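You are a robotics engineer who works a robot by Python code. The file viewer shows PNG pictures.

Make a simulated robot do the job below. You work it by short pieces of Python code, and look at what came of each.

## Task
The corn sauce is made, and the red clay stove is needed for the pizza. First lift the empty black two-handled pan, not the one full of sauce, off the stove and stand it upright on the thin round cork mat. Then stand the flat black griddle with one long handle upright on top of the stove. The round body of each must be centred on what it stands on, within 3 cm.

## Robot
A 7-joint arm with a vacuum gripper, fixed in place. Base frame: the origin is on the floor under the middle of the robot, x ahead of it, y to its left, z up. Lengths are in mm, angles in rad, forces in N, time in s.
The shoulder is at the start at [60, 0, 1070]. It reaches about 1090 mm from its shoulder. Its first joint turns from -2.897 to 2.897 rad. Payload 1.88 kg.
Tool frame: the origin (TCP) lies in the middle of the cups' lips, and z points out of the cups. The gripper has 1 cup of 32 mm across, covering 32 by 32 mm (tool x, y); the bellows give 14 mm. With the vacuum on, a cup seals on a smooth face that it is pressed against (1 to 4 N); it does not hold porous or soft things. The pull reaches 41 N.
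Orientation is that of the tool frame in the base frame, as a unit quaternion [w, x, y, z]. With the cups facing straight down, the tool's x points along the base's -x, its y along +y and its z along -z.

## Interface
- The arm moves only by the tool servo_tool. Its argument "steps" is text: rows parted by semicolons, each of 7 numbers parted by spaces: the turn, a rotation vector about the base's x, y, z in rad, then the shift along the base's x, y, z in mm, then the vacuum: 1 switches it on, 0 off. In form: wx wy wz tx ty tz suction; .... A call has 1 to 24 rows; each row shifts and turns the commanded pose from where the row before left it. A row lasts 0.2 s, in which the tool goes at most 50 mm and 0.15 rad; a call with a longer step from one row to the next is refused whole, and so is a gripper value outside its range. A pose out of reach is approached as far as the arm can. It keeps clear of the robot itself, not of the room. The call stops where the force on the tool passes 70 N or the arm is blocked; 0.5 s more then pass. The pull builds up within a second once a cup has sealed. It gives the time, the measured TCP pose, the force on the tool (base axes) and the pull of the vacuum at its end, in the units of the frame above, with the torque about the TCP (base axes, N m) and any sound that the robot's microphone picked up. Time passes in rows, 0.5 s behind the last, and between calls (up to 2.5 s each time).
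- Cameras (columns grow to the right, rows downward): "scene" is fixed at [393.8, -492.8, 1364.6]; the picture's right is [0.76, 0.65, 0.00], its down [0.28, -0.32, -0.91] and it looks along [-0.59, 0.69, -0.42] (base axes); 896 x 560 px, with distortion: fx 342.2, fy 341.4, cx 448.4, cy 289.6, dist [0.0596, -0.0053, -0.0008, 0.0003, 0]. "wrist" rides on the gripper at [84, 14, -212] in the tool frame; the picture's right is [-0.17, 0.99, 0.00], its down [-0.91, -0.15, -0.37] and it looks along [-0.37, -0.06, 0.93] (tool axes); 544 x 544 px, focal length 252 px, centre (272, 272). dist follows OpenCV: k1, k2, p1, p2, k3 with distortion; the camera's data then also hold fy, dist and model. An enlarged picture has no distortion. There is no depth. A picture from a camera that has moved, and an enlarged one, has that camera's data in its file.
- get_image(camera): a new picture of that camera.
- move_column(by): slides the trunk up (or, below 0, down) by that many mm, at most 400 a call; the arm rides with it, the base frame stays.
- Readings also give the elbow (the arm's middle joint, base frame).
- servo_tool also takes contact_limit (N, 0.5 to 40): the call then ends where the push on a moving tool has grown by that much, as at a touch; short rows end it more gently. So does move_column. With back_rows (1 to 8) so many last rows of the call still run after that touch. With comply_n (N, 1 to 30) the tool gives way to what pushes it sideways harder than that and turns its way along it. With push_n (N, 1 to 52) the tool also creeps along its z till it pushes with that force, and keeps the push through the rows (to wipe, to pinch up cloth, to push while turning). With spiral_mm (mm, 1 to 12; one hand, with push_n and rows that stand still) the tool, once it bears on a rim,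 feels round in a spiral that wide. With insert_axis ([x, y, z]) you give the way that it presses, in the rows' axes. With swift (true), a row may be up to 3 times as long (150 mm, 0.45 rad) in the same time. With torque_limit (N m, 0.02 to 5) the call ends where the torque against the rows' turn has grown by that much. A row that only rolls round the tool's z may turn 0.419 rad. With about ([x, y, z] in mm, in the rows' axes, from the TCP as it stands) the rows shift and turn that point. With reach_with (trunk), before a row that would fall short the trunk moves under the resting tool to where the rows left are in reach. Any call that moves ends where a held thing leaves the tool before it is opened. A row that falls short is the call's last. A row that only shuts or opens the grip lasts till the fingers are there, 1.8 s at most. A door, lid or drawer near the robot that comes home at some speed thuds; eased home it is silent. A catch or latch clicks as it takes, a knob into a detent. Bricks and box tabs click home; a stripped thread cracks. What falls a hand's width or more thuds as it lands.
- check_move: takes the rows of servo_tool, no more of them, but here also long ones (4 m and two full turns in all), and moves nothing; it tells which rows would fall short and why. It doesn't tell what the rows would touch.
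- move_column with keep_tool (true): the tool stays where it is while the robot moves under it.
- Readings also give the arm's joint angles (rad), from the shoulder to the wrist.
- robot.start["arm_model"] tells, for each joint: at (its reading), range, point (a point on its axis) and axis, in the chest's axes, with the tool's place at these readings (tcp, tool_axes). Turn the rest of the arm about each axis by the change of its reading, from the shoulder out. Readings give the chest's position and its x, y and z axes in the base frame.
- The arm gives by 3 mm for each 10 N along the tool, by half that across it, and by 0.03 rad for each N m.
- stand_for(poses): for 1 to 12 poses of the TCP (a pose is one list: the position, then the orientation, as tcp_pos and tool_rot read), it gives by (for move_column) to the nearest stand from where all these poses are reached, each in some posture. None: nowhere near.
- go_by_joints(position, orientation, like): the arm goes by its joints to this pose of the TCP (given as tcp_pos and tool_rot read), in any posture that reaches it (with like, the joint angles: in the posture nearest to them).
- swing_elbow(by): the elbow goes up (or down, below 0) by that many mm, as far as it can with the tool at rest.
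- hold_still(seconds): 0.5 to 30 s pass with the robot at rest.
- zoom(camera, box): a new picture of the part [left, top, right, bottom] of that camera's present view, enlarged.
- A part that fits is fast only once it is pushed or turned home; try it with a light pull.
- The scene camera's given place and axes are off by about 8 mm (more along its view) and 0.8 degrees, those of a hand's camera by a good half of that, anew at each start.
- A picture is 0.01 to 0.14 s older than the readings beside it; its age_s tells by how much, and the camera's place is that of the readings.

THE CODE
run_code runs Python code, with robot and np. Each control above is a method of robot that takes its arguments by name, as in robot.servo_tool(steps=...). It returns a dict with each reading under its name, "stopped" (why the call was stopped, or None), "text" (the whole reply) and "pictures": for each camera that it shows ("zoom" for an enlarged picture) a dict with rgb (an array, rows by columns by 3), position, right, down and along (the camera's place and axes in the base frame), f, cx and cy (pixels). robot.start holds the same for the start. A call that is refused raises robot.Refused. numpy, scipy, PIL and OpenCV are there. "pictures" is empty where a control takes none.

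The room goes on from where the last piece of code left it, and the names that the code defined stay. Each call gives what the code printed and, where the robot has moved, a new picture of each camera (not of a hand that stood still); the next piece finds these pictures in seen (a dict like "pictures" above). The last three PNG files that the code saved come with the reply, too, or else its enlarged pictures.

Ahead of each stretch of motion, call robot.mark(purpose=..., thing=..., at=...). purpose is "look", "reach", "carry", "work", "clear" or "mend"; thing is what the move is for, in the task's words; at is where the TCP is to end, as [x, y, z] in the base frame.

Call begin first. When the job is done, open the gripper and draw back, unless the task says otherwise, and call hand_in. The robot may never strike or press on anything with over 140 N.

Request:
begin()

```text
The code runs in /workdir/runs/start0.
time_s: 0.0
tcp_pos: [220.2, 424.3, 1079.3]
tool_rot: [0.0, 0.0, 1.0, 0.0]
contact_force: [-0.4, 0.2, -0.6]
ft_torque: [0.0, 0.0, 0.0]
pull: 0.1
joint angles: [-1.21, 0.086, 0.01, 1.773, -0.44, 1.511, 0.768]
elbow: [87.7, 70.4, 1460.4]
trunk travel left (down, up): [-513.0, 77.0]
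chest position: [-0.4, 0.7, 1069.5]
chest axes: [[1.0, 0.0004, 0.0002], [-0.0004, 1.0, -0.001], [-0.0002, 0.001, 1.0]]
at 0 s; pictures: scene, wrist
```

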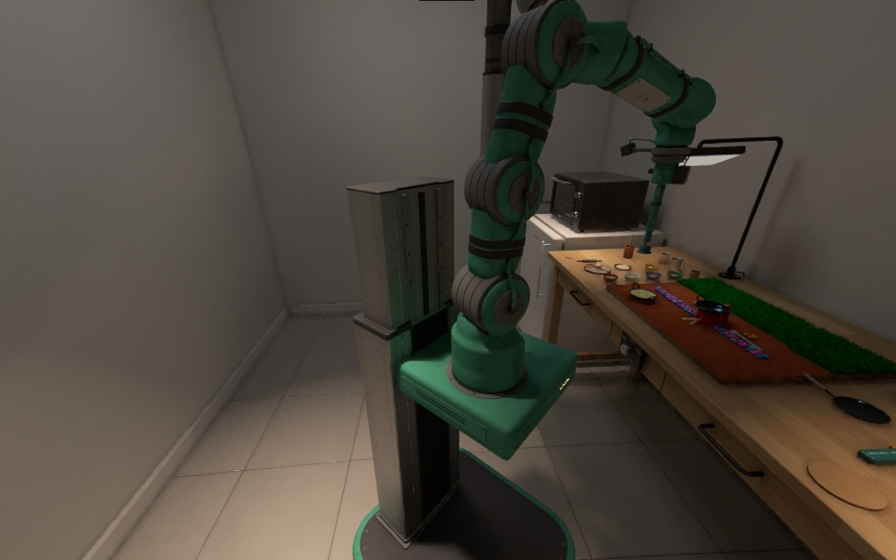

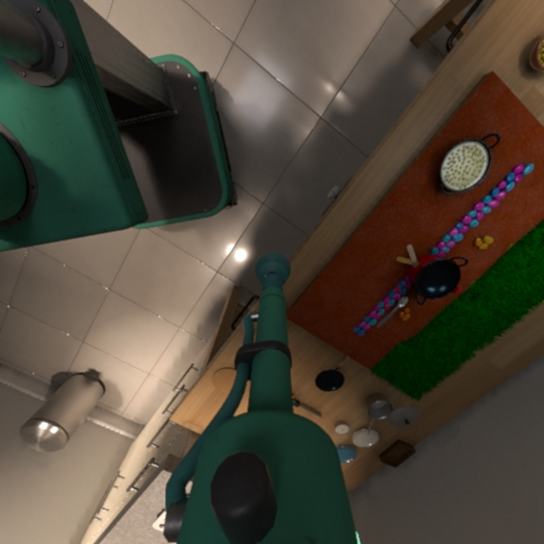

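```python
s=robot.start
print(s.keys())
for k,v in s['pictures'].items():
    print(k,{a:b for a,b in v.items() if a!='rgb'})
print(s['arm_model'])
from PIL import Image
z1=robot.zoom(camera='scene',box=[640,260,790,360])
z2=robot.zoom(camera='scene',box=[746,360,896,520])
z3=robot.zoom(camera='wrist',box=[380,220,490,330])
for z in (z1,z2,z3):
    print({a:(b if a!='rgb' else b.shape) for a,b in z['pictures']['zoom'].items()})
```

```text
dict_keys(['stopped', 'text', 'time_s', 'tcp_pos', 'tool_rot', 'contact_force', 'ft_torque', 'pull', 'joint angles', 'elbow', 'trunk travel left (down, up)', 'chest position', 'chest axes', 'pictures', 'arm_model'])
scene {'position': array([ 393.8, -492.8, 1364.6]), 'right': array([0.7594, 0.6507, 0.    ]), 'down': array([ 0.2759, -0.322 , -0.9056]), 'along': array([-0.5893,  0.6877, -0.4241]), 'f': 342.2, 'cx': 448.4, 'cy': 289.6, 'fy': 341.4, 'dist': array([ 0.0596, -0.0053, -0.0008,  0.0003,  0.    ]), 'model': 'radial', 'age_s': 0.098}
wrist {'position': array([ 136. ,  438. , 1292.2]), 'right': array([ 0.1658,  0.9862, -0.001 ]), 'down': array([ 0.9149, -0.1534,  0.3735]), 'along': array([ 0.3682, -0.0627, -0.9276]), 'f': 252.3, 'cx': 272.0, 'cy': 272.0, 'age_s': 0.115}
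{'at': [-1.20864, 0.08622, 0.01082, 1.77273, -0.43965, 1.51111, 0.76847], 'range': [[-2.86234, 2.86234], [-1.46608, 2.05949], [-0.45379, 1.65806], [0.03491, 2.56563], [-2.86234, 2.86234], [-2.86234, 2.86234], [-3.00197, 3.00197]], 'point': [[60.1, -0.9, -172.4], [60.2, -1.1, 0.6], [66.2, 14.7, 198.1], [87.0, 69.3, 391.7], [132.6, 189.5, 393.5], [220.6, 422.0, 317.1], [220.6, 422.1, 247.1]], 'axis': [[-0.0002, 0.001, -1.0], [-0.9352, 0.3542, 0.0005], [-0.9352, 0.3542, 0.0005], [-0.9352, 0.3542, 0.0005], [0.3385, 0.894, -0.2937], [-0.602, 0.6235, -0.4989], [-0.0005, 0.0016, -1.0]], 'slides': [False, False, False, False, False, False, False], 'tcp': [220.4, 422.5, 11.1], 'tool_axes': [[-1.0, 0.0003, 0.0005], [0.0003, 1.0, 0.0016], [-0.0005, 0.0016, -1.0]]}
{'position': array([ 393.8, -492.8, 1364.6]), 'right': array([0.7594, 0.6507, 0.    ]), 'down': array([ 0.2759, -0.322 , -0.9056]), 'along': array([-0.5893,  0.6877, -0.4241]), 'f': 1960.8, 'cx': -1022.2, 'cy': 166.3, 'age_s': 0.098, 'rgb': (563, 896, 3)}
{'position': array([ 393.8, -492.8, 1364.6]), 'right': array([0.7594, 0.6507, 0.    ]), 'down': array([ 0.2759, -0.322 , -0.9056]), 'along': array([-0.5893,  0.6877, -0.4241]), 'f': 1261.4, 'cx': -741.6, 'cy': -242.8, 'age_s': 0.098, 'rgb': (563, 896, 3)}
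{'position': array([ 136. ,  438. , 1292.2]), 'right': array([ 0.1658,  0.9862, -0.001 ]), 'down': array([ 0.9149, -0.1534,  0.3735]), 'along': array([ 0.3682, -0.0627, -0.9276]), 'f': 1247.8, 'cx': -534.1, 'cy': 257.2, 'age_s': 0.115, 'rgb': (544, 544, 3)}
at 0 s; pictures: 002_zoom.png, 003_zoom.png, 004_zoom.png
```

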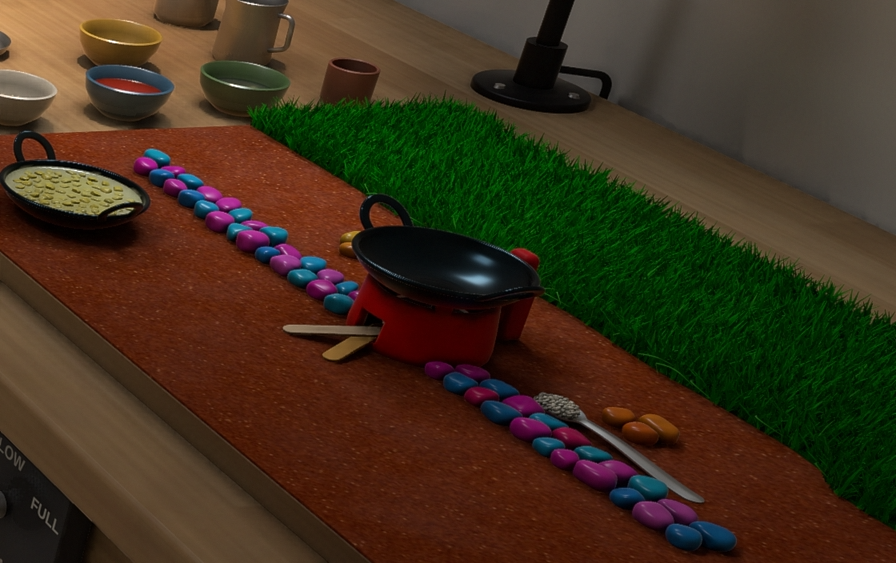

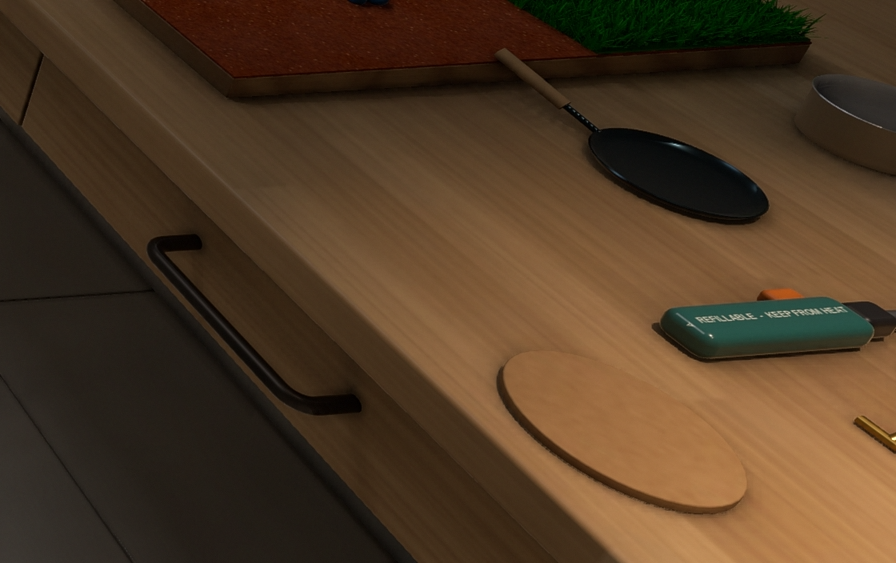

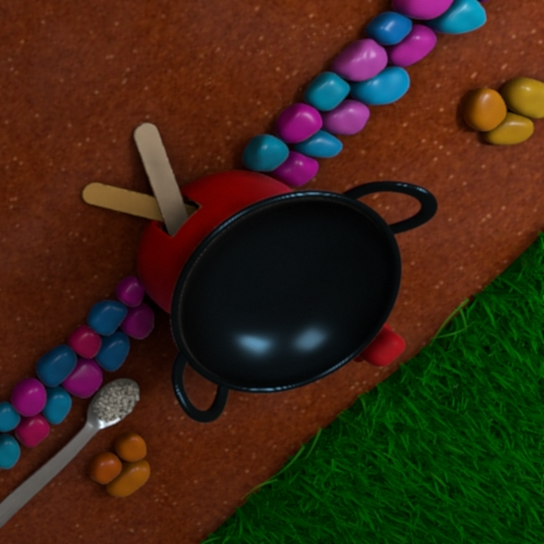

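```python
import cv2
def Z(cam,box):
    return robot.zoom(camera=cam,box=box)['pictures']['zoom']
def ray(p,u,v):
    d=np.array(p['along'])+np.array(p['right'])*(u-p['cx'])/p['f']+np.array(p['down'])*(v-p['cy'])/p.get('fy',p['f'])
    return np.array(p['position'],float),d/np.linalg.norm(d)
def proj(p,X):
    X=np.atleast_2d(X)-p['position']
    z=X@p['along']
    return np.stack([p['cx']+p['f']*(X@p['right'])/z,p['cy']+p.get('fy',p['f'])*(X@p['down'])/z],1)
def tri(*obs):
    A=np.zeros((3,3));b=np.zeros(3);R=[]
    for p,u,v in obs:
        o,d=ray(p,u,v);M=np.eye(3)-np.outer(d,d);A+=M;b+=M@o;R.append((o,M))
    X=np.linalg.solve(A,b)
    return X.round(1),[round(float(np.linalg.norm(M@(X-o))),1) for o,M in R]
def onz(p,u,v,z):
    o,d=ray(p,u,v);return o+d*(z-o[2])/d[2]
def save(p,name,g=0.6,sc=1):
    im=(255*(p['rgb']/255.)**g).astype(np.uint8)
    if sc!=1: im=cv2.resize(im,None,fx=sc,fy=sc,interpolation=cv2.INTER_CUBIC)
    Image.fromarray(im).save(name)
S1,S2,W1=[z['pictures']['zoom'] for z in (z1,z2,z3)]
S3=Z('scene',[676,290,746,335])
W2=Z('wrist',[280,320,380,420])
W3=Z('wrist',[180,330,280,430])
save(S3,'a.png');save(W2,'b.png');save(W3,'c.png')
print(tri((S1,285,329),(W1,146,125)),tri((S1,325,357),(W1,84,193)))
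```

```text
(array([320.9, 680.1, 824.2]), [9.7, 9.7]) (array([343.8, 655.5, 826.3]), [9.0, 9.0])
at 0 s; pictures: a.png, b.png, c.png
```

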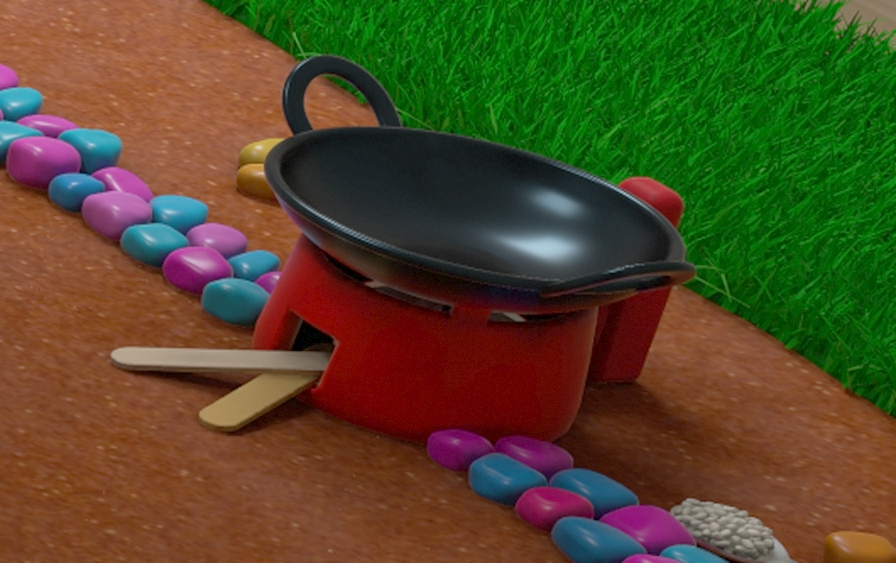

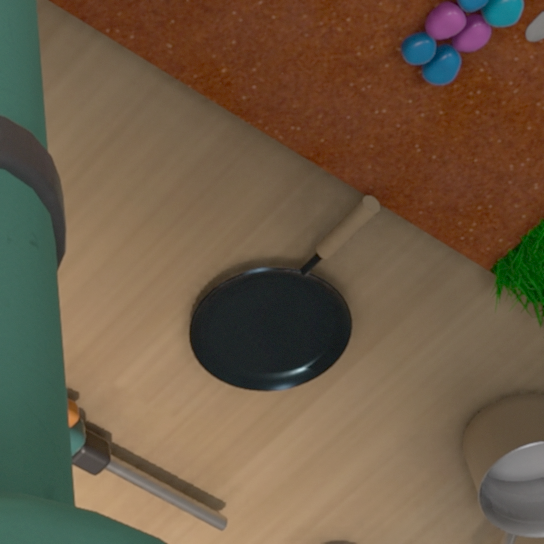

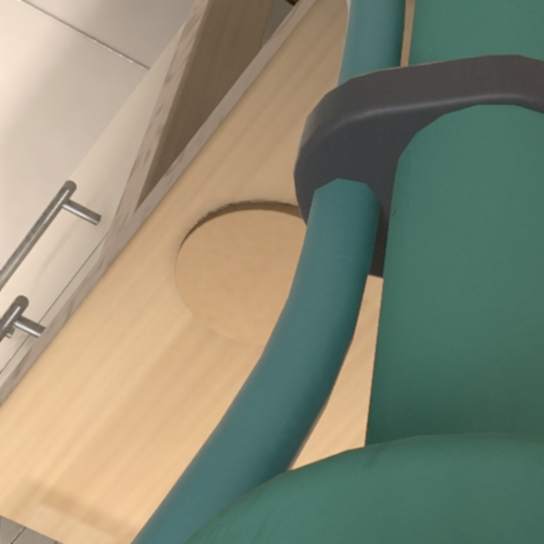

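```python
print('griddle c',tri((S2,678,173),(W2,271,329)))
print('griddle handle tip',tri((S2,501,53),(W2,372,203)))
print('griddle handle root',tri((S2,595,130),(W2,304,271)))
print('mat',tri((S2,624,429),(W3,255,277)))
print('pan',tri((S1,446,262),(W1,287,291)))
print('blue',tri((S1,683,536),(W2,419,49)),tri((S1,714,536),(W2,442,65)))
print('or',tri((S1,618,415),(W1,130,447)),tri((S1,640,432),(W1,105,468)))
print('teal',tri((S1,338,303),(W1,265,153)))
W4=Z('wrist',[424,40,544,210])
S4=Z('scene',[540,220,700,320])
W5=Z('wrist',[300,340,440,480])
save(S4,'a.png');save(W4,'b.png');save(W5,'c.png')
```

```text
griddle c (array([657. , 502.9, 807.5]), [11.3, 11.3])
griddle handle tip (array([572.5, 548.9, 827. ]), [10.8, 10.8])
griddle handle root (array([621.8, 520.1, 809.5]), [10.5, 10.5])
mat (array([615.4, 244.7, 807.7]), [11.6, 11.6])
pan (array([378. , 711.5, 870.9]), [10.6, 10.6])
blue (array([496.5, 571.8, 826.3]), [10.0, 10.0]) (array([507. , 581.2, 825.7]), [10.5, 10.5])
or (array([465.8, 677.7, 827.4]), [10.3, 10.3]) (array([475.5, 667.9, 826.2]), [10.3, 10.3])
teal (array([338.6, 724.9, 827.5]), [9.5, 9.5])
at 0 s; pictures: a.png, b.png, c.png
```

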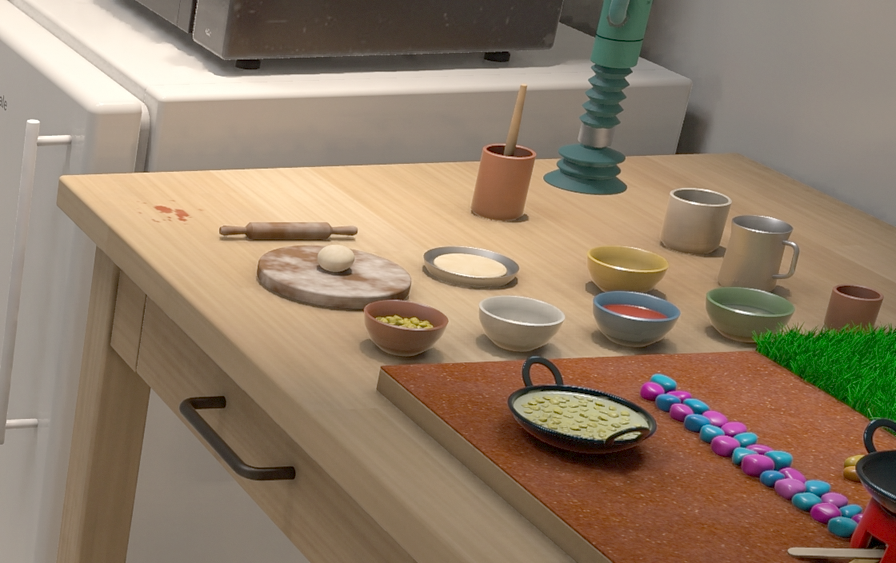

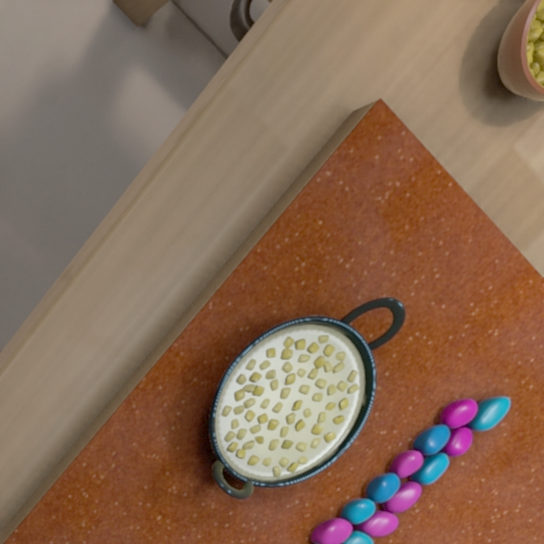

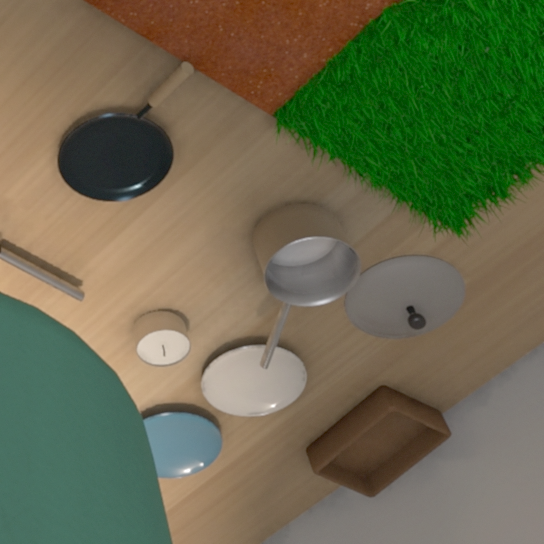

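```python
S5=Z('scene',[620,225,670,260])
W6=Z('wrist',[242,240,302,300])
save(S5,'a.png');save(W6,'b.png')
T=np.array(s['tcp_pos'])
print(proj(S5,T),proj(W6,T),S5['f'],W6['f'])
th=np.linspace(0,2*np.pi,60)
def circ(c,r): return np.array(c)+r*np.stack([np.cos(th),np.sin(th),0*th],1)
def draw(p,curves,name,g=0.6,pr=None):
    im=(255*(p['rgb']/255.)**g).astype(np.uint8).copy()
    for c in curves:
        q=(pr or proj)(p,c)
        for a in q: cv2.circle(im,(int(round(a[0])),int(round(a[1]))),1,(255,255,0),-1)
    Image.fromarray(im).save(name)
draw(S5,[circ(T,16)],'a.png');draw(W6,[circ(T,16)],'b.png')
S6=Z('scene',[600,100,850,300]);save(S6,'c.png')
```

```text
[[346.6959461  479.19675035]] [[278.60623478 286.28988461]] 5521.5 2287.6
at 0 s; pictures: a.png, b.png, c.png
```

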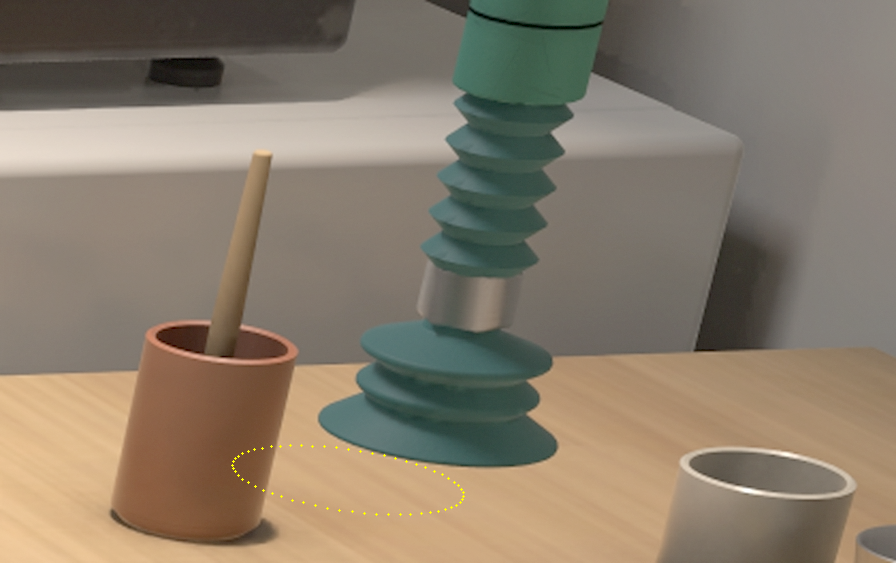

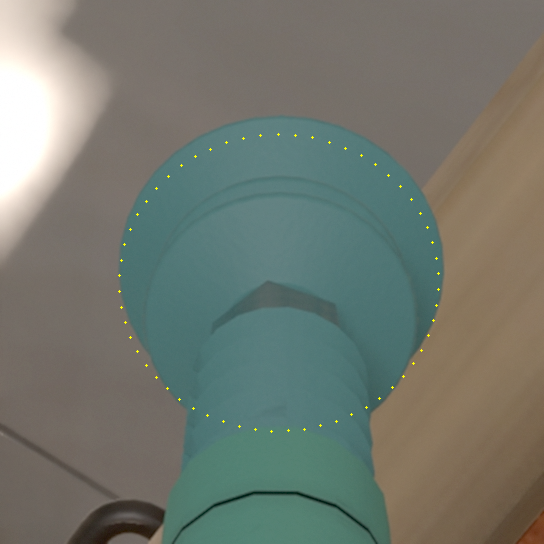

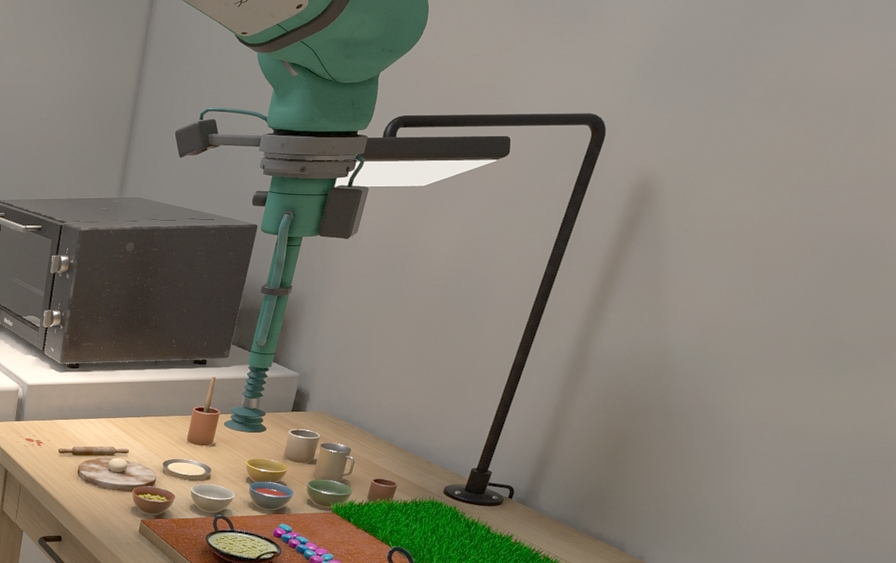

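```python
from scipy.optimize import least_squares
from scipy.spatial.transform import Rotation as Rot
for p in (S1,S2,S3,S4,S5,S6): p['cam']='s'
for p in (W1,W2,W3,W4,W5,W6): p['cam']='w'
def corr(p,x):
    d=x[0:6] if p['cam']=='s' else x[6:12]
    B=np.stack([p['right'],p['down'],p['along']],1)
    B2=B@Rot.from_rotvec(d[3:6]).as_matrix()
    q=dict(p);q['position']=p['position']+B@d[:3];q['right'],q['down'],q['along']=B2.T
    return q
pts={
'stick1':[(S1,285,329),(W1,146,125)],
'stick2':[(S1,327,357),(W1,84,193)],
'gtip':[(S2,501,53),(W2,372,203)],
'groot':[(S2,595,130),(W2,304,271)],
'b1':[(S1,683,536),(W2,419,49)],'b2':[(S1,714,536),(W2,442,65)],
'o1':[(S1,618,415),(W1,130,447)],'o2':[(S1,640,432),(W1,105,468)],
'teal':[(S1,338,303),(W1,265,153)],
'corner':[(S4,382,366),(W4,381,98)],
'teal0':[(S4,664,382),(W4,491,413)],'mag0':[(S4,652,391),(W4,459,413)],
'cornerg':[(S2,597,55),(W2,493,270)],
}
known=[(S5,T,(438,429)),(W6,T,(281.5,270))]
sig=np.array([5,5,9,.008,.008,.008,3,3,5,.005,.005,.005])
def solve(pts,known,extra=None,x0e=[]):
    names=list(pts)
    X0=np.concatenate([np.zeros(12)]+[tri(*pts[n])[0] for n in names]+[np.array(x0e,float)])
    def res(x):
        r=list(x[:12]/sig)
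        for i,n in enumerate(names):
            X=x[12+3*i:15+3*i]
            for p,u,v in pts[n]:
                r+=list((proj(corr(p,x),X)[0]-(u,v))/(p['f']*0.0012))
        for p,X,uv in known:
            r+=list((proj(corr(p,x),X)[0]-uv)/(p['f']*0.0012))
        if extra: r+=list(extra(x,x[12+3*len(names):]))
        return np.array(r)
    o=least_squares(res,X0,x_scale='jac')
    C=np.sqrt(np.diag(np.linalg.inv(o.jac.T@o.jac)))
    print('cost',o.cost,'cam',o.x[:12].round(4))
    for i,n in enumerate(names): print(n,o.x[12+3*i:15+3*i].round(1),C[12+3*i:15+3*i].round(1))
    k=12+3*len(names)
    if len(x0e): print(o.x[k:].round(1),C[k:].round(1))
    return o.x[:12],o.x[k:]
# rim points
rims={
'pan':[(S1,[(352,241),(365,228),(400,225),(450,232),(500,249),(530,267),(540,284),(470,297),(420,288),(380,272),(357,254)]),(W1,[(172,312),(185,268),(220,226),(260,202),(310,191),(360,203),(393,235),(402,275),(385,328),(340,369),(270,391),(205,376)])],
'grid':[(S2,[(589,143),(600,130),(630,127),(680,140),(730,164),(760,187),(769,205),(740,220),(690,211),(640,190),(600,162)]),(W2,[(190,333),(205,296),(240,273),(275,267),(320,278),(345,300),(352,325),(335,362),(300,384),(265,390),(220,379),(197,357)])],
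'mat':[(S2,[(502,375),(515,355),(550,350),(600,360),(660,388),(710,425),(740,463),(746,485),(735,503),(700,507),(650,494),(590,464),(540,426),(510,395)]),(W3,[(176,268),(185,240),(210,219),(240,210),(270,209),(298,217),(183,300),(205,325)])]}
def rimres(x,e):
    r=[]
    for i,(n,L) in enumerate(rims.items()):
        c=e[4*i:4*i+3];R=e[4*i+3]
        for p,uv in L:
            q=proj(corr(p,x),np.array(c)+R*np.stack([np.cos(th2),np.sin(th2),0*th2],1))
            for a in uv:
                d=np.linalg.norm(q-a,axis=1);j=d.argmin();t=q[(j+1)%len(q)]-q[j-1];t/=np.linalg.norm(t)
                w=np.array(a)-q[j]
                r.append((w[0]*t[1]-w[1]*t[0])/(p['f']*0.002))
    return r
th2=np.linspace(0,2*np.pi,720,endpoint=False)
xc,e=solve(pts,known,rimres,[378,711,871,45,657,503,807,40,615,245,807,55])
print(e.reshape(-1,4).round(1))
```

```text
cost 11.928331178922045 cam [-2.8121e+00  4.1324e+00  4.2146e+00  1.8000e-03 -8.9000e-03  8.6000e-03
  7.2510e-01  2.1400e-01  2.5492e+00 -6.2000e-03 -4.4000e-03 -2.2000e-03]
stick1 [315.5 674.7 818.6] [1.6 2.8 3.3]
stick2 [338.9 650.3 821. ] [1.7 2.5 3.2]
gtip [565.5 543.5 822.8] [2.9 2.3 3.4]
groot [614.4 514.9 805.8] [3.3 2.4 3.6]
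b1 [490.1 566.4 822.1] [2.4 2.2 3.2]
b2 [500.4 575.6 821.3] [2.5 2.3 3.3]
o1 [459.1 671.2 823. ] [2.3 2.9 3.4]
o2 [468.7 661.4 821.8] [2.4 2.8 3.4]
teal [333.  718.7 822.4] [1.8 3.2 3.5]
corner [ 56.6 789.7 817.4] [2.6 4.4 4.2]
teal0 [209.6 865.1 823. ] [2.  5.3 4.3]
mag0 [207.  849.6 821.4] [1.9 5.1 4.3]
cornerg [616.3 595.4 816.5] [3.3 2.7 3.6]
[371.9 703.4 867.6  40.8 648.5 497.5 804.8  37.6 609.7 245.3 804.7  41.7] [1.8 2.9 2.9 0.5 3.5 2.4 3.6 0.4 3.4 2.5 3.5 0.5]
[[371.9 703.4 867.6  40.8]
 [648.5 497.5 804.8  37.6]
 [609.7 245.3 804.7  41.7]]
at 0 s; pictures: none, as the robot has not moved
```

```python
c6=corr(S6,xc)
b=onz(c6,473,494,806);print('lamp base',b)
for z in (1100,1150,1200,1250,1300,1350,1400): print(z,proj(c6,[b[0],b[1],z]))
for z in (1200,1250,1300):
    print(z,[onz(c6,u,v,z).round(0) for u,v in [(598,120),(395,122),(509,158),(425,185),(335,185)]])
S7=Z('scene',[660,120,800,190]);save(S7,'a.png')
S8=Z('scene',[790,360,896,440]);save(S8,'b.png')
W7=Z('wrist',[344,60,544,400]);save(W7,'c.png')
print(robot.stand_for(poses=[[372,703,850,0,0,1,0],[610,245,805,0,0,1,0],[648,498,800,0,0,1,0]]))
```

```text
lamp base [ 378.59991626 1202.61511134  806.        ]
1100 [[546.6472209  283.53238975]]
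1150 [[560.62235774 243.57913154]]
1200 [[575.07688579 202.25535072]]
1250 [[590.03590245 159.48929681]]
1300 [[605.52628814 115.2041219 ]]
1350 [[621.57686745  69.31741987]]
1400 [[638.21858822  21.74071455]]
1200 [array([ 348., 3684., 1200.]), array([-112., 3324., 1200.]), array([ 260., 1947., 1200.]), array([ 206., 1335., 1200.]), array([ 106., 1267., 1200.])]
1250 [array([ 362., 2371., 1250.]), array([  46., 2124., 1250.]), array([ 301., 1180., 1250.]), array([ 264.,  761., 1250.]), array([ 195.,  714., 1250.])]
1300 [array([ 375., 1058., 1300.]), array([ 204.,  924., 1300.]), array([ 342.,  413., 1300.]), array([ 322.,  186., 1300.]), array([ 285.,  160., 1300.])]
{'stopped': None, 'text': 'by: None', 'by': None, 'pictures': {}}
at 0 s; pictures: scene, wrist, a.png, b.png, c.png
```

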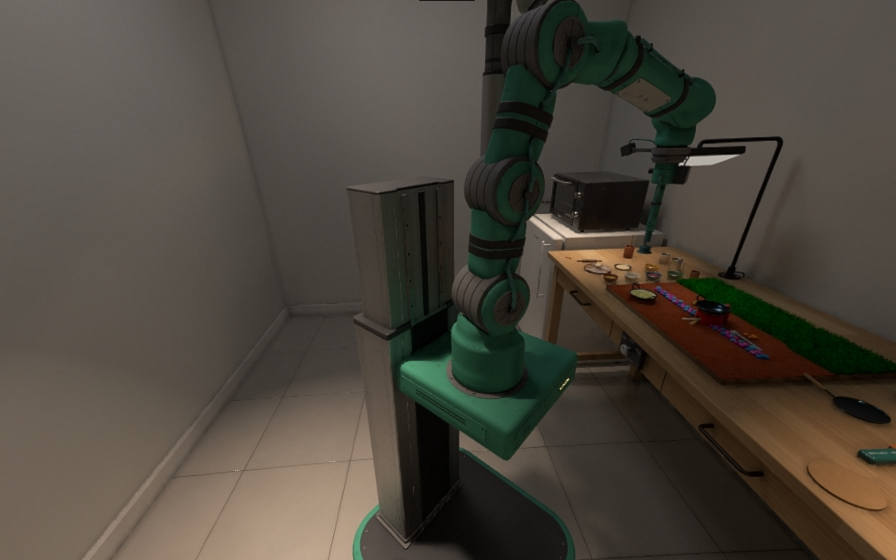

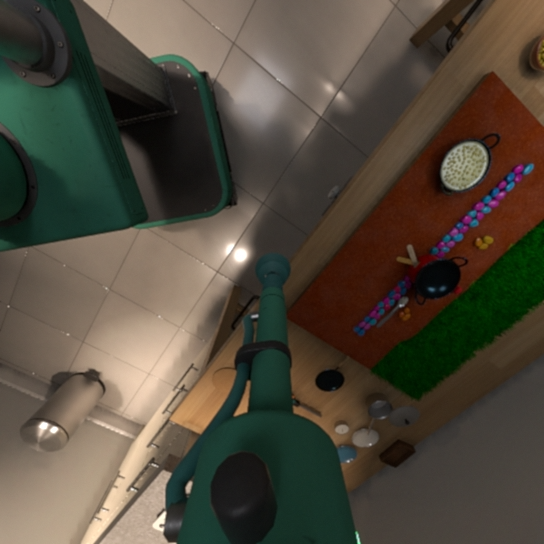

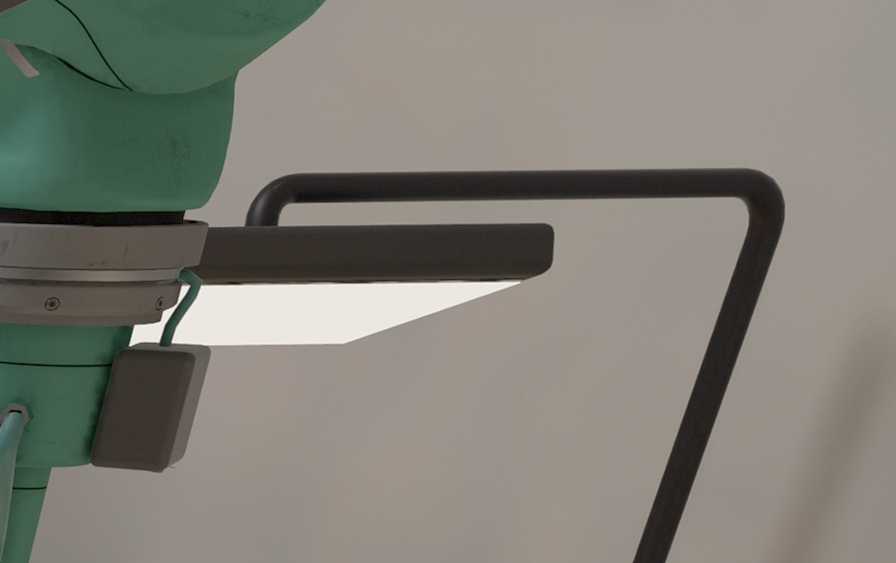

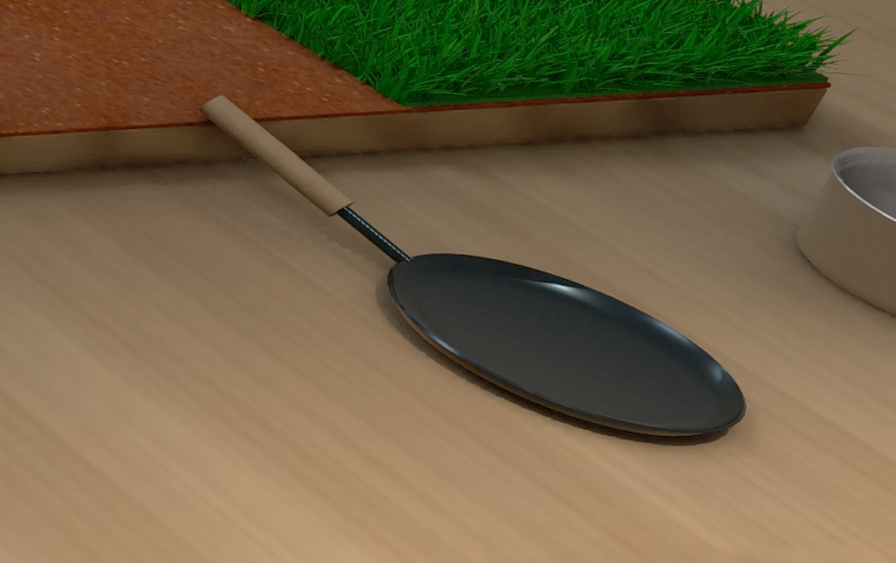

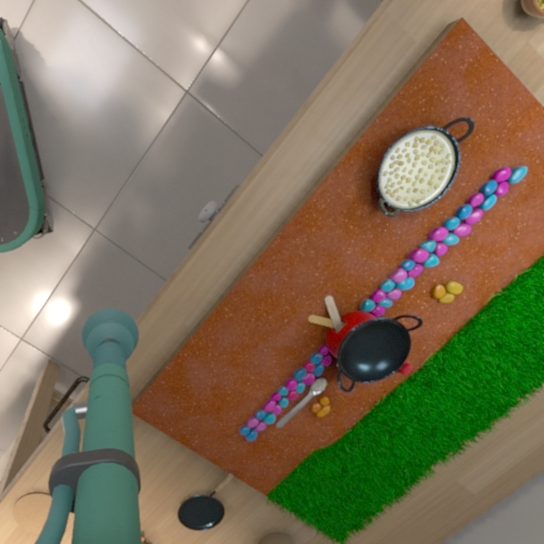

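```python
for P in ([372,703,850],[610,245,805],[648,498,800]):
    print(P,robot.stand_for(poses=[P+[0,0,1,0]])['text'])
    d=np.array(P)-T
    print(robot.check_move(steps='0 0 0 %f %f %f 0'%tuple(d))['text'])
```

```text
[372, 703, 850] by: None
every row is in reach
[610, 245, 805] by: 0.0
every row is in reach
[648, 498, 800] by: None
every row is in reach
at 0 s; pictures: scene, wrist
```

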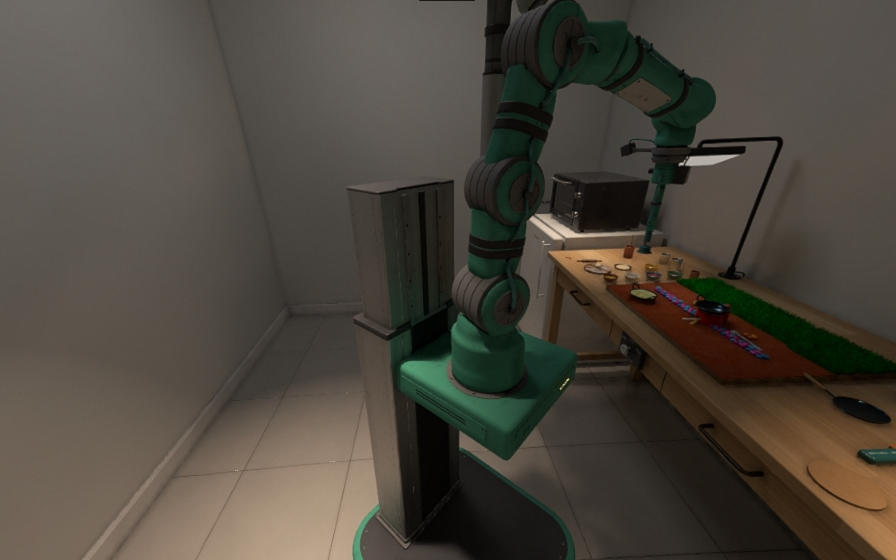

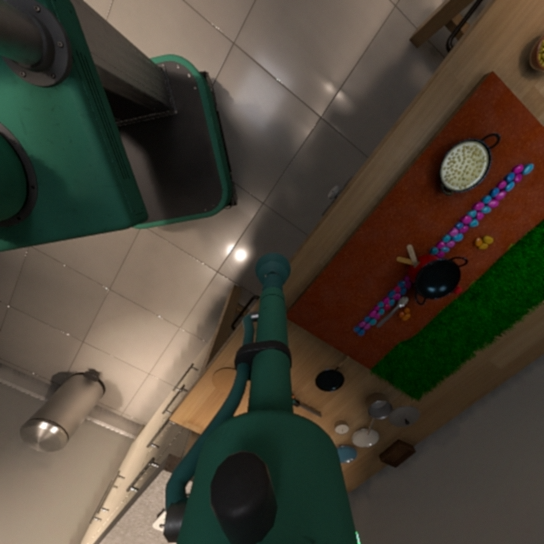

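```python
def chk(W,start=None):
    p=np.array(T if start is None else start,float);rows=[]
    for w in W:
        d=np.array(w)-p;p=np.array(w,float);rows.append('0 0 0 %.1f %.1f %.1f 0'%tuple(d))
    return robot.check_move(steps=';'.join(rows))['text']
print(chk([[372,703,900],[372,703,845],[372,703,890],[610,245,860],[610,245,805],[610,245,850],[648,498,840],[648,498,798],[648,498,870],[372,703,890],[372,703,855]]))
for z in (900,920,940,960,1000): print(z,chk([[372,703,z]]))
for k in (5,10,15,20,30): print(k,chk([[372+.4*k,703+.91*k,880]]))
A=s['arm_model'];P=np.array(A['point']);print(np.linalg.norm(np.diff(P,axis=0),axis=1),np.linalg.norm(P[5]-P[3]))
```

```text
every row is in reach
900 every row is in reach
920 every row is in reach
940 would fall short: row 1 (row 1: the arm is stretched; short by 5.0 mm and 0.0 rad; the last pose is in reach with the trunk moved by 50.0 mm; with reach_with the robot looks for a place from which the rows are in reach)
960 would fall short: row 1 (row 1: the arm is stretched; short by 10.0 mm and 0.0 rad; the last pose is in reach with the trunk moved by 50.0 mm; with reach_with the robot looks for a place from which the rows are in reach)
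1000 would fall short: row 1 (row 1: the arm is stretched; short by 23.0 mm and 0.0 rad; no clear posture reaches the last pose from here; it does with the tool turned by [0.524, 0.0, 0.0] rad about the base axes; with reach_with the robot looks for a place from which the rows are in reach)
5 every row is in reach
10 every row is in reach
15 would fall short: row 1 (row 1: the arm is stretched; short by 8.0 mm and 0.0 rad; the last pose is in reach with the trunk moved by 50.0 mm; with reach_with the robot looks for a place from which the rows are in reach)
20 would fall short: row 1 (row 1: the arm is stretched; short by 13.0 mm and 0.0 rad; no clear posture reaches the last pose from here; it does with the tool turned by [0.262, 0.0, 0.0] rad about the base axes; with reach_with the robot looks for a place from which the rows are in reach)
30 would fall short: row 1 (row 1: the arm is stretched; short by 26.0 mm and 0.0 rad; no clear posture reaches the last pose from here; it does with the tool turned by [0.524, 0.0, 0.0] rad about the base axes; with reach_with the robot looks for a place from which the rows are in reach)
[173.00014451 198.22182019 202.22452868 128.57153651 260.07154785
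  70.00007143] 384.4624949198556
at 0 s; pictures: scene, wrist
```

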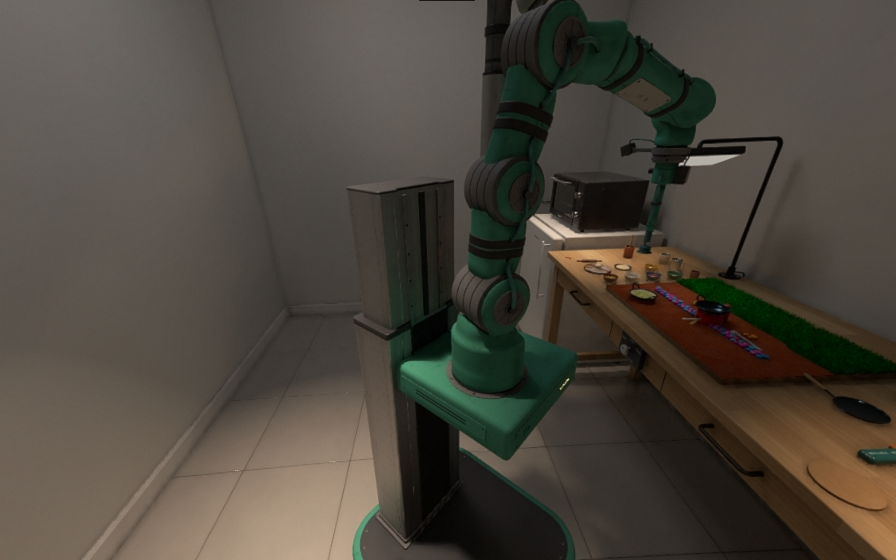

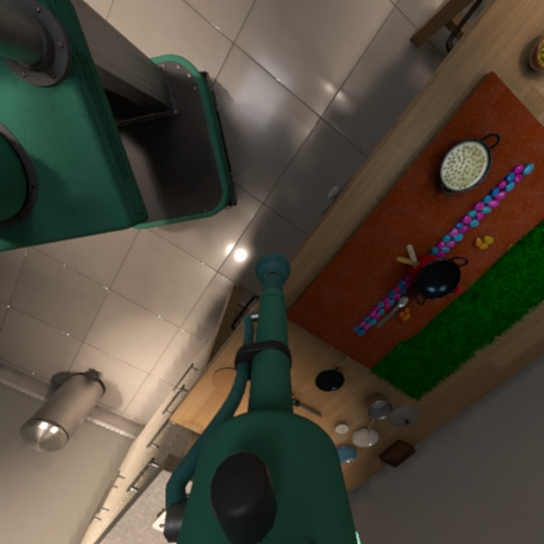

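```python
from math import comb
last=s
def show(r):
    global last; last=r
    print(r['text']); 
    if r['stopped']: print('STOPPED',r['stopped'])
def bez(C,n=400):
    C=np.array(C,float);k=len(C)-1;t=np.linspace(0,1,n)[:,None]
    return sum(comb(k,i)*t**i*(1-t)**(k-i)*C[i] for i in range(k+1))
def rows_for(path,vac,vmax=42,ramp=3):
    L=np.r_[0,np.cumsum(np.linalg.norm(np.diff(path,axis=0),axis=1))]
    for n in range(2,60):
        w=np.array([min(1,(i+.6)/ramp,(n-i-.4)/ramp) for i in range(n)])
        if L[-1]/w.sum()<=vmax: break
    sN=np.r_[0,np.cumsum(w)]/w.sum()*L[-1]
    Q=np.stack([np.interp(sN,L,path[:,i]) for i in range(3)],1)
    return ['0 0 0 %.2f %.2f %.2f %d'%(*d,vac) for d in np.diff(Q,axis=0)]
goal=[371,701,893]
rows=rows_for(bez([T,[300,570,1010],[366,690,950],goal]),0)
print(len(rows),robot.check_move(steps=';'.join(rows))['text'])
robot.mark(purpose='reach',thing='empty black two-handled pan',at=[372,703,850])
show(robot.servo_tool(steps=';'.join(rows)))
W8=Z('wrist',[182,150,362,330]);W8['cam']='w'
S9=Z('scene',[676,275,746,330]);S9['cam']='s'
T1=np.array(last['tcp_pos'])
draw(corr(W8,xc),[circ(e[:3],e[3]),circ(T1,16)],'a.png');draw(corr(S9,xc),[circ(e[:3],e[3]),circ(T1,16)],'b.png')
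```

```text
12 every row is in reach
time_s: 3.7
tcp_pos: [370.5, 699.4, 892.0]
tool_rot: [0.0, 0.0, 1.0, -0.001]
contact_force: [-0.2, -1.5, -0.1]
ft_torque: [-0.01, 0.01, -0.05]
pull: 0.1
joint angles: [-1.152, 1.213, -0.126, 0.579, -0.553, 1.78, 0.6]
elbow: [214.7, 344.4, 1197.4]
joints allow a turn about the tool's z of: [2.443, -3.491]
trunk travel left (down, up): [-513.0, 77.0]
chest position: [-0.5, 1.3, 1069.1]
chest axes: [[1.0, 0.0, -0.0003], [0.0, 1.0, -0.0018], [0.0003, 0.0018, 1.0]]
at 4 s; pictures: scene, wrist, a.png, b.png
```

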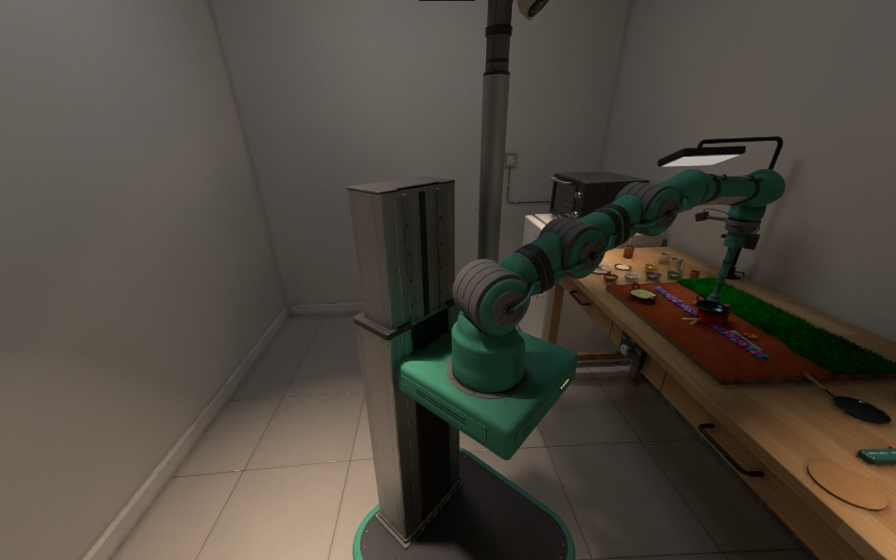

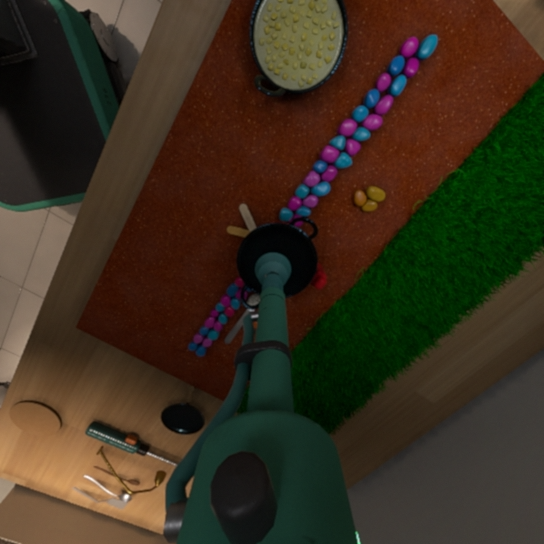

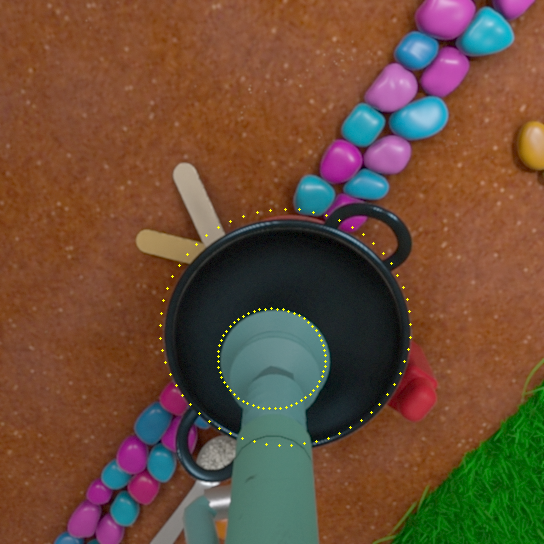

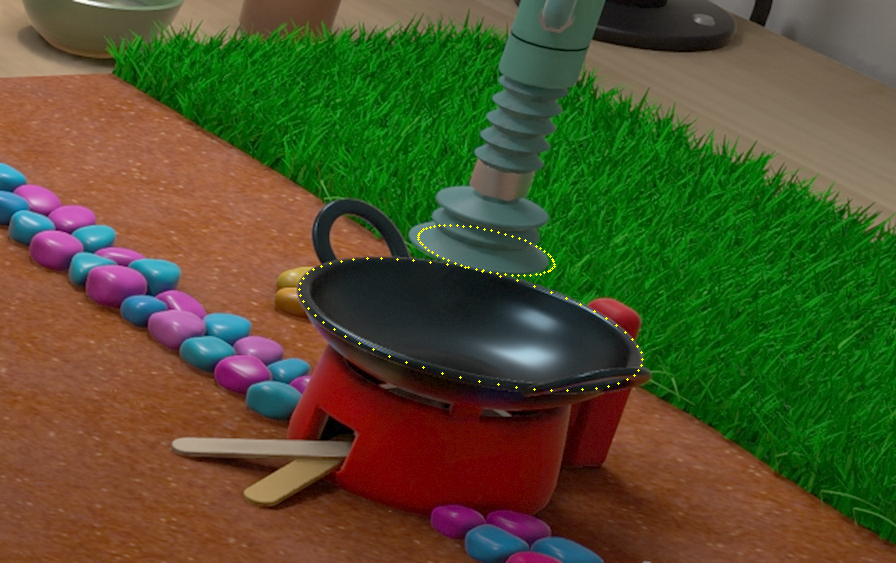

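```python
W9=Z('wrist',[0,370,100,470]);W10=Z('wrist',[140,330,250,440]);W11=Z('wrist',[340,10,460,130])
for p in (W9,W10,W11): p['cam']='w'
save(W9,'a.png');save(W10,'b.png');save(W11,'c.png')
```

```text
at 4 s; pictures: a.png, b.png, c.png
```

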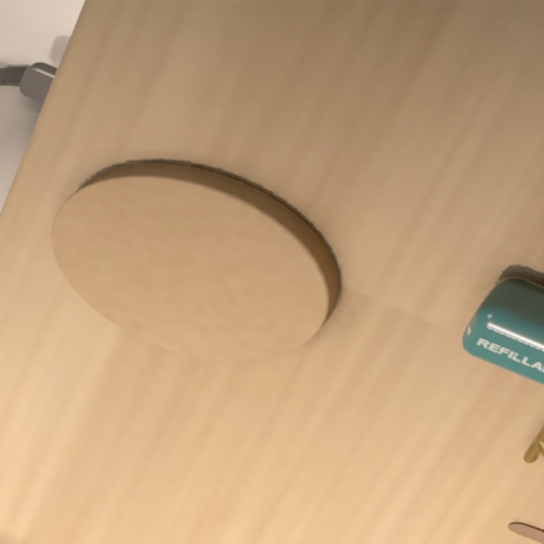

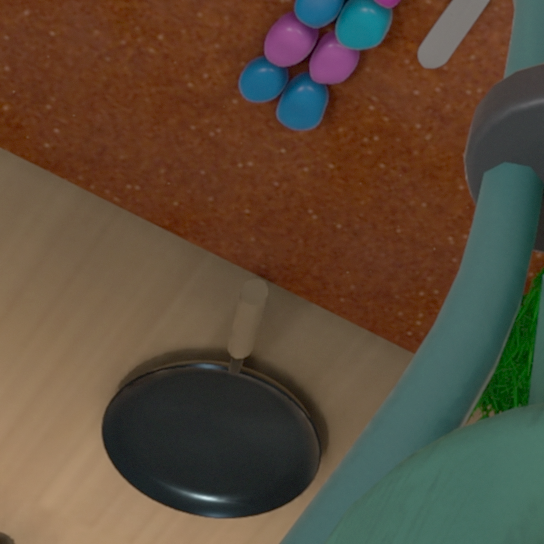

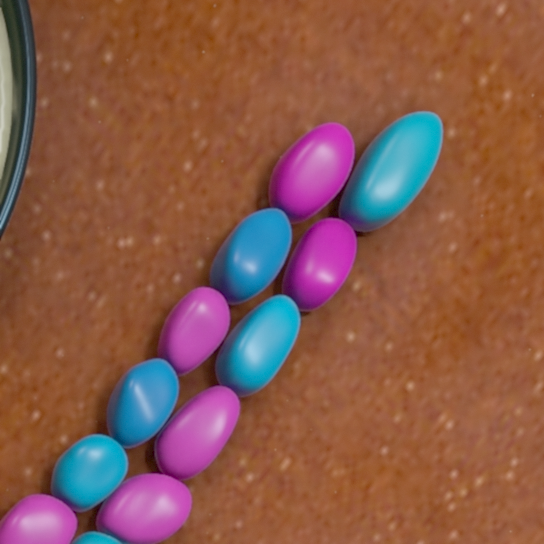

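```python
pts['stick1'].append((W8,183,165));pts['stick2'].append((W8,137,240))
pts['teal'].append((W8,314,196))
pts['b1'].append((W10,263,80));pts['b2'].append((W10,302,102))
pts['gtip'].append((W10,254,291));pts['groot'].append((W10,235,371))
pts['teal0'].append((W11,391,171));pts['mag0'].append((W11,312,172))
known.append((S9,T1,(482,250)))
rims['pan'].append((W8,[(166,335),(176,286),(205,249),(245,226),(290,219),(340,230),(380,259),(403,295),(410,335),(398,385),(365,424),(330,441),(180,388)]))
rims['mat'].append((W9,[(52,235),(62,205),(90,184),(140,175),(200,184),(260,210),(305,247),(329,300),(315,335),(65,278),(100,314)]))
rims['grid'].append((W10,[(102,430),(115,395),(150,373),(195,364),(250,377),(295,408),(320,455),(305,490),(270,511),(225,518),(170,507),(125,476)]))
xc,e=solve(pts,known,rimres,e)
print(e.reshape(-1,4).round(1))
draw(corr(W8,xc),[circ(e[:3],e[3]),circ(T1,16)],'a.png');draw(corr(S9,xc),[circ(e[:3],e[3]),circ(T1,16)],'b.png')
draw(corr(S2,xc),[circ(e[4:7],e[7]),circ(e[8:11],e[11])],'c.png')
```

```text
cost 28.46838492425843 cam [-9.3429e+00  5.4291e+00 -6.2050e-01  8.0000e-04 -5.4000e-03  5.4000e-03
  2.6155e+00 -5.5870e-01 -3.8689e+00 -9.3000e-03 -1.2600e-02  3.1000e-03]
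stick1 [317.1 674.7 819. ] [0.6 0.5 1.3]
stick2 [341.3 651.2 819.8] [0.6 0.5 1.3]
gtip [568.3 540.1 824.9] [0.9 0.6 1.5]
groot [618.3 512.  807.6] [1.  0.7 1.6]
b1 [493.3 564.7 822.7] [0.8 0.5 1.3]
b2 [503.1 573.4 822.4] [0.8 0.5 1.4]
o1 [462.  670.2 823.8] [1.  1.  1.7]
o2 [471.7 660.2 822.7] [1.  1.  1.7]
teal [336.2 720.6 820.8] [0.6 0.5 1.4]
corner [ 56.8 793.9 815.2] [0.9 2.3 2.9]
teal0 [212.  866.  823.4] [0.6 0.9 1.6]
mag0 [208.9 851.7 821.2] [0.6 0.8 1.6]
cornerg [619.6 592.3 818.5] [1.2 1.  1.8]
[374.1 703.9 868.   41.1 651.7 493.1 807.3  37.6 611.7 238.9 807.2  42. ] [0.5 0.3 1.2 0.2 1.  0.7 1.6 0.2 1.3 0.8 1.7 0.2]
[[374.1 703.9 868.   41.1]
 [651.7 493.1 807.3  37.6]
 [611.7 238.9 807.2  42. ]]
at 4 s; pictures: a.png, b.png, c.png
```

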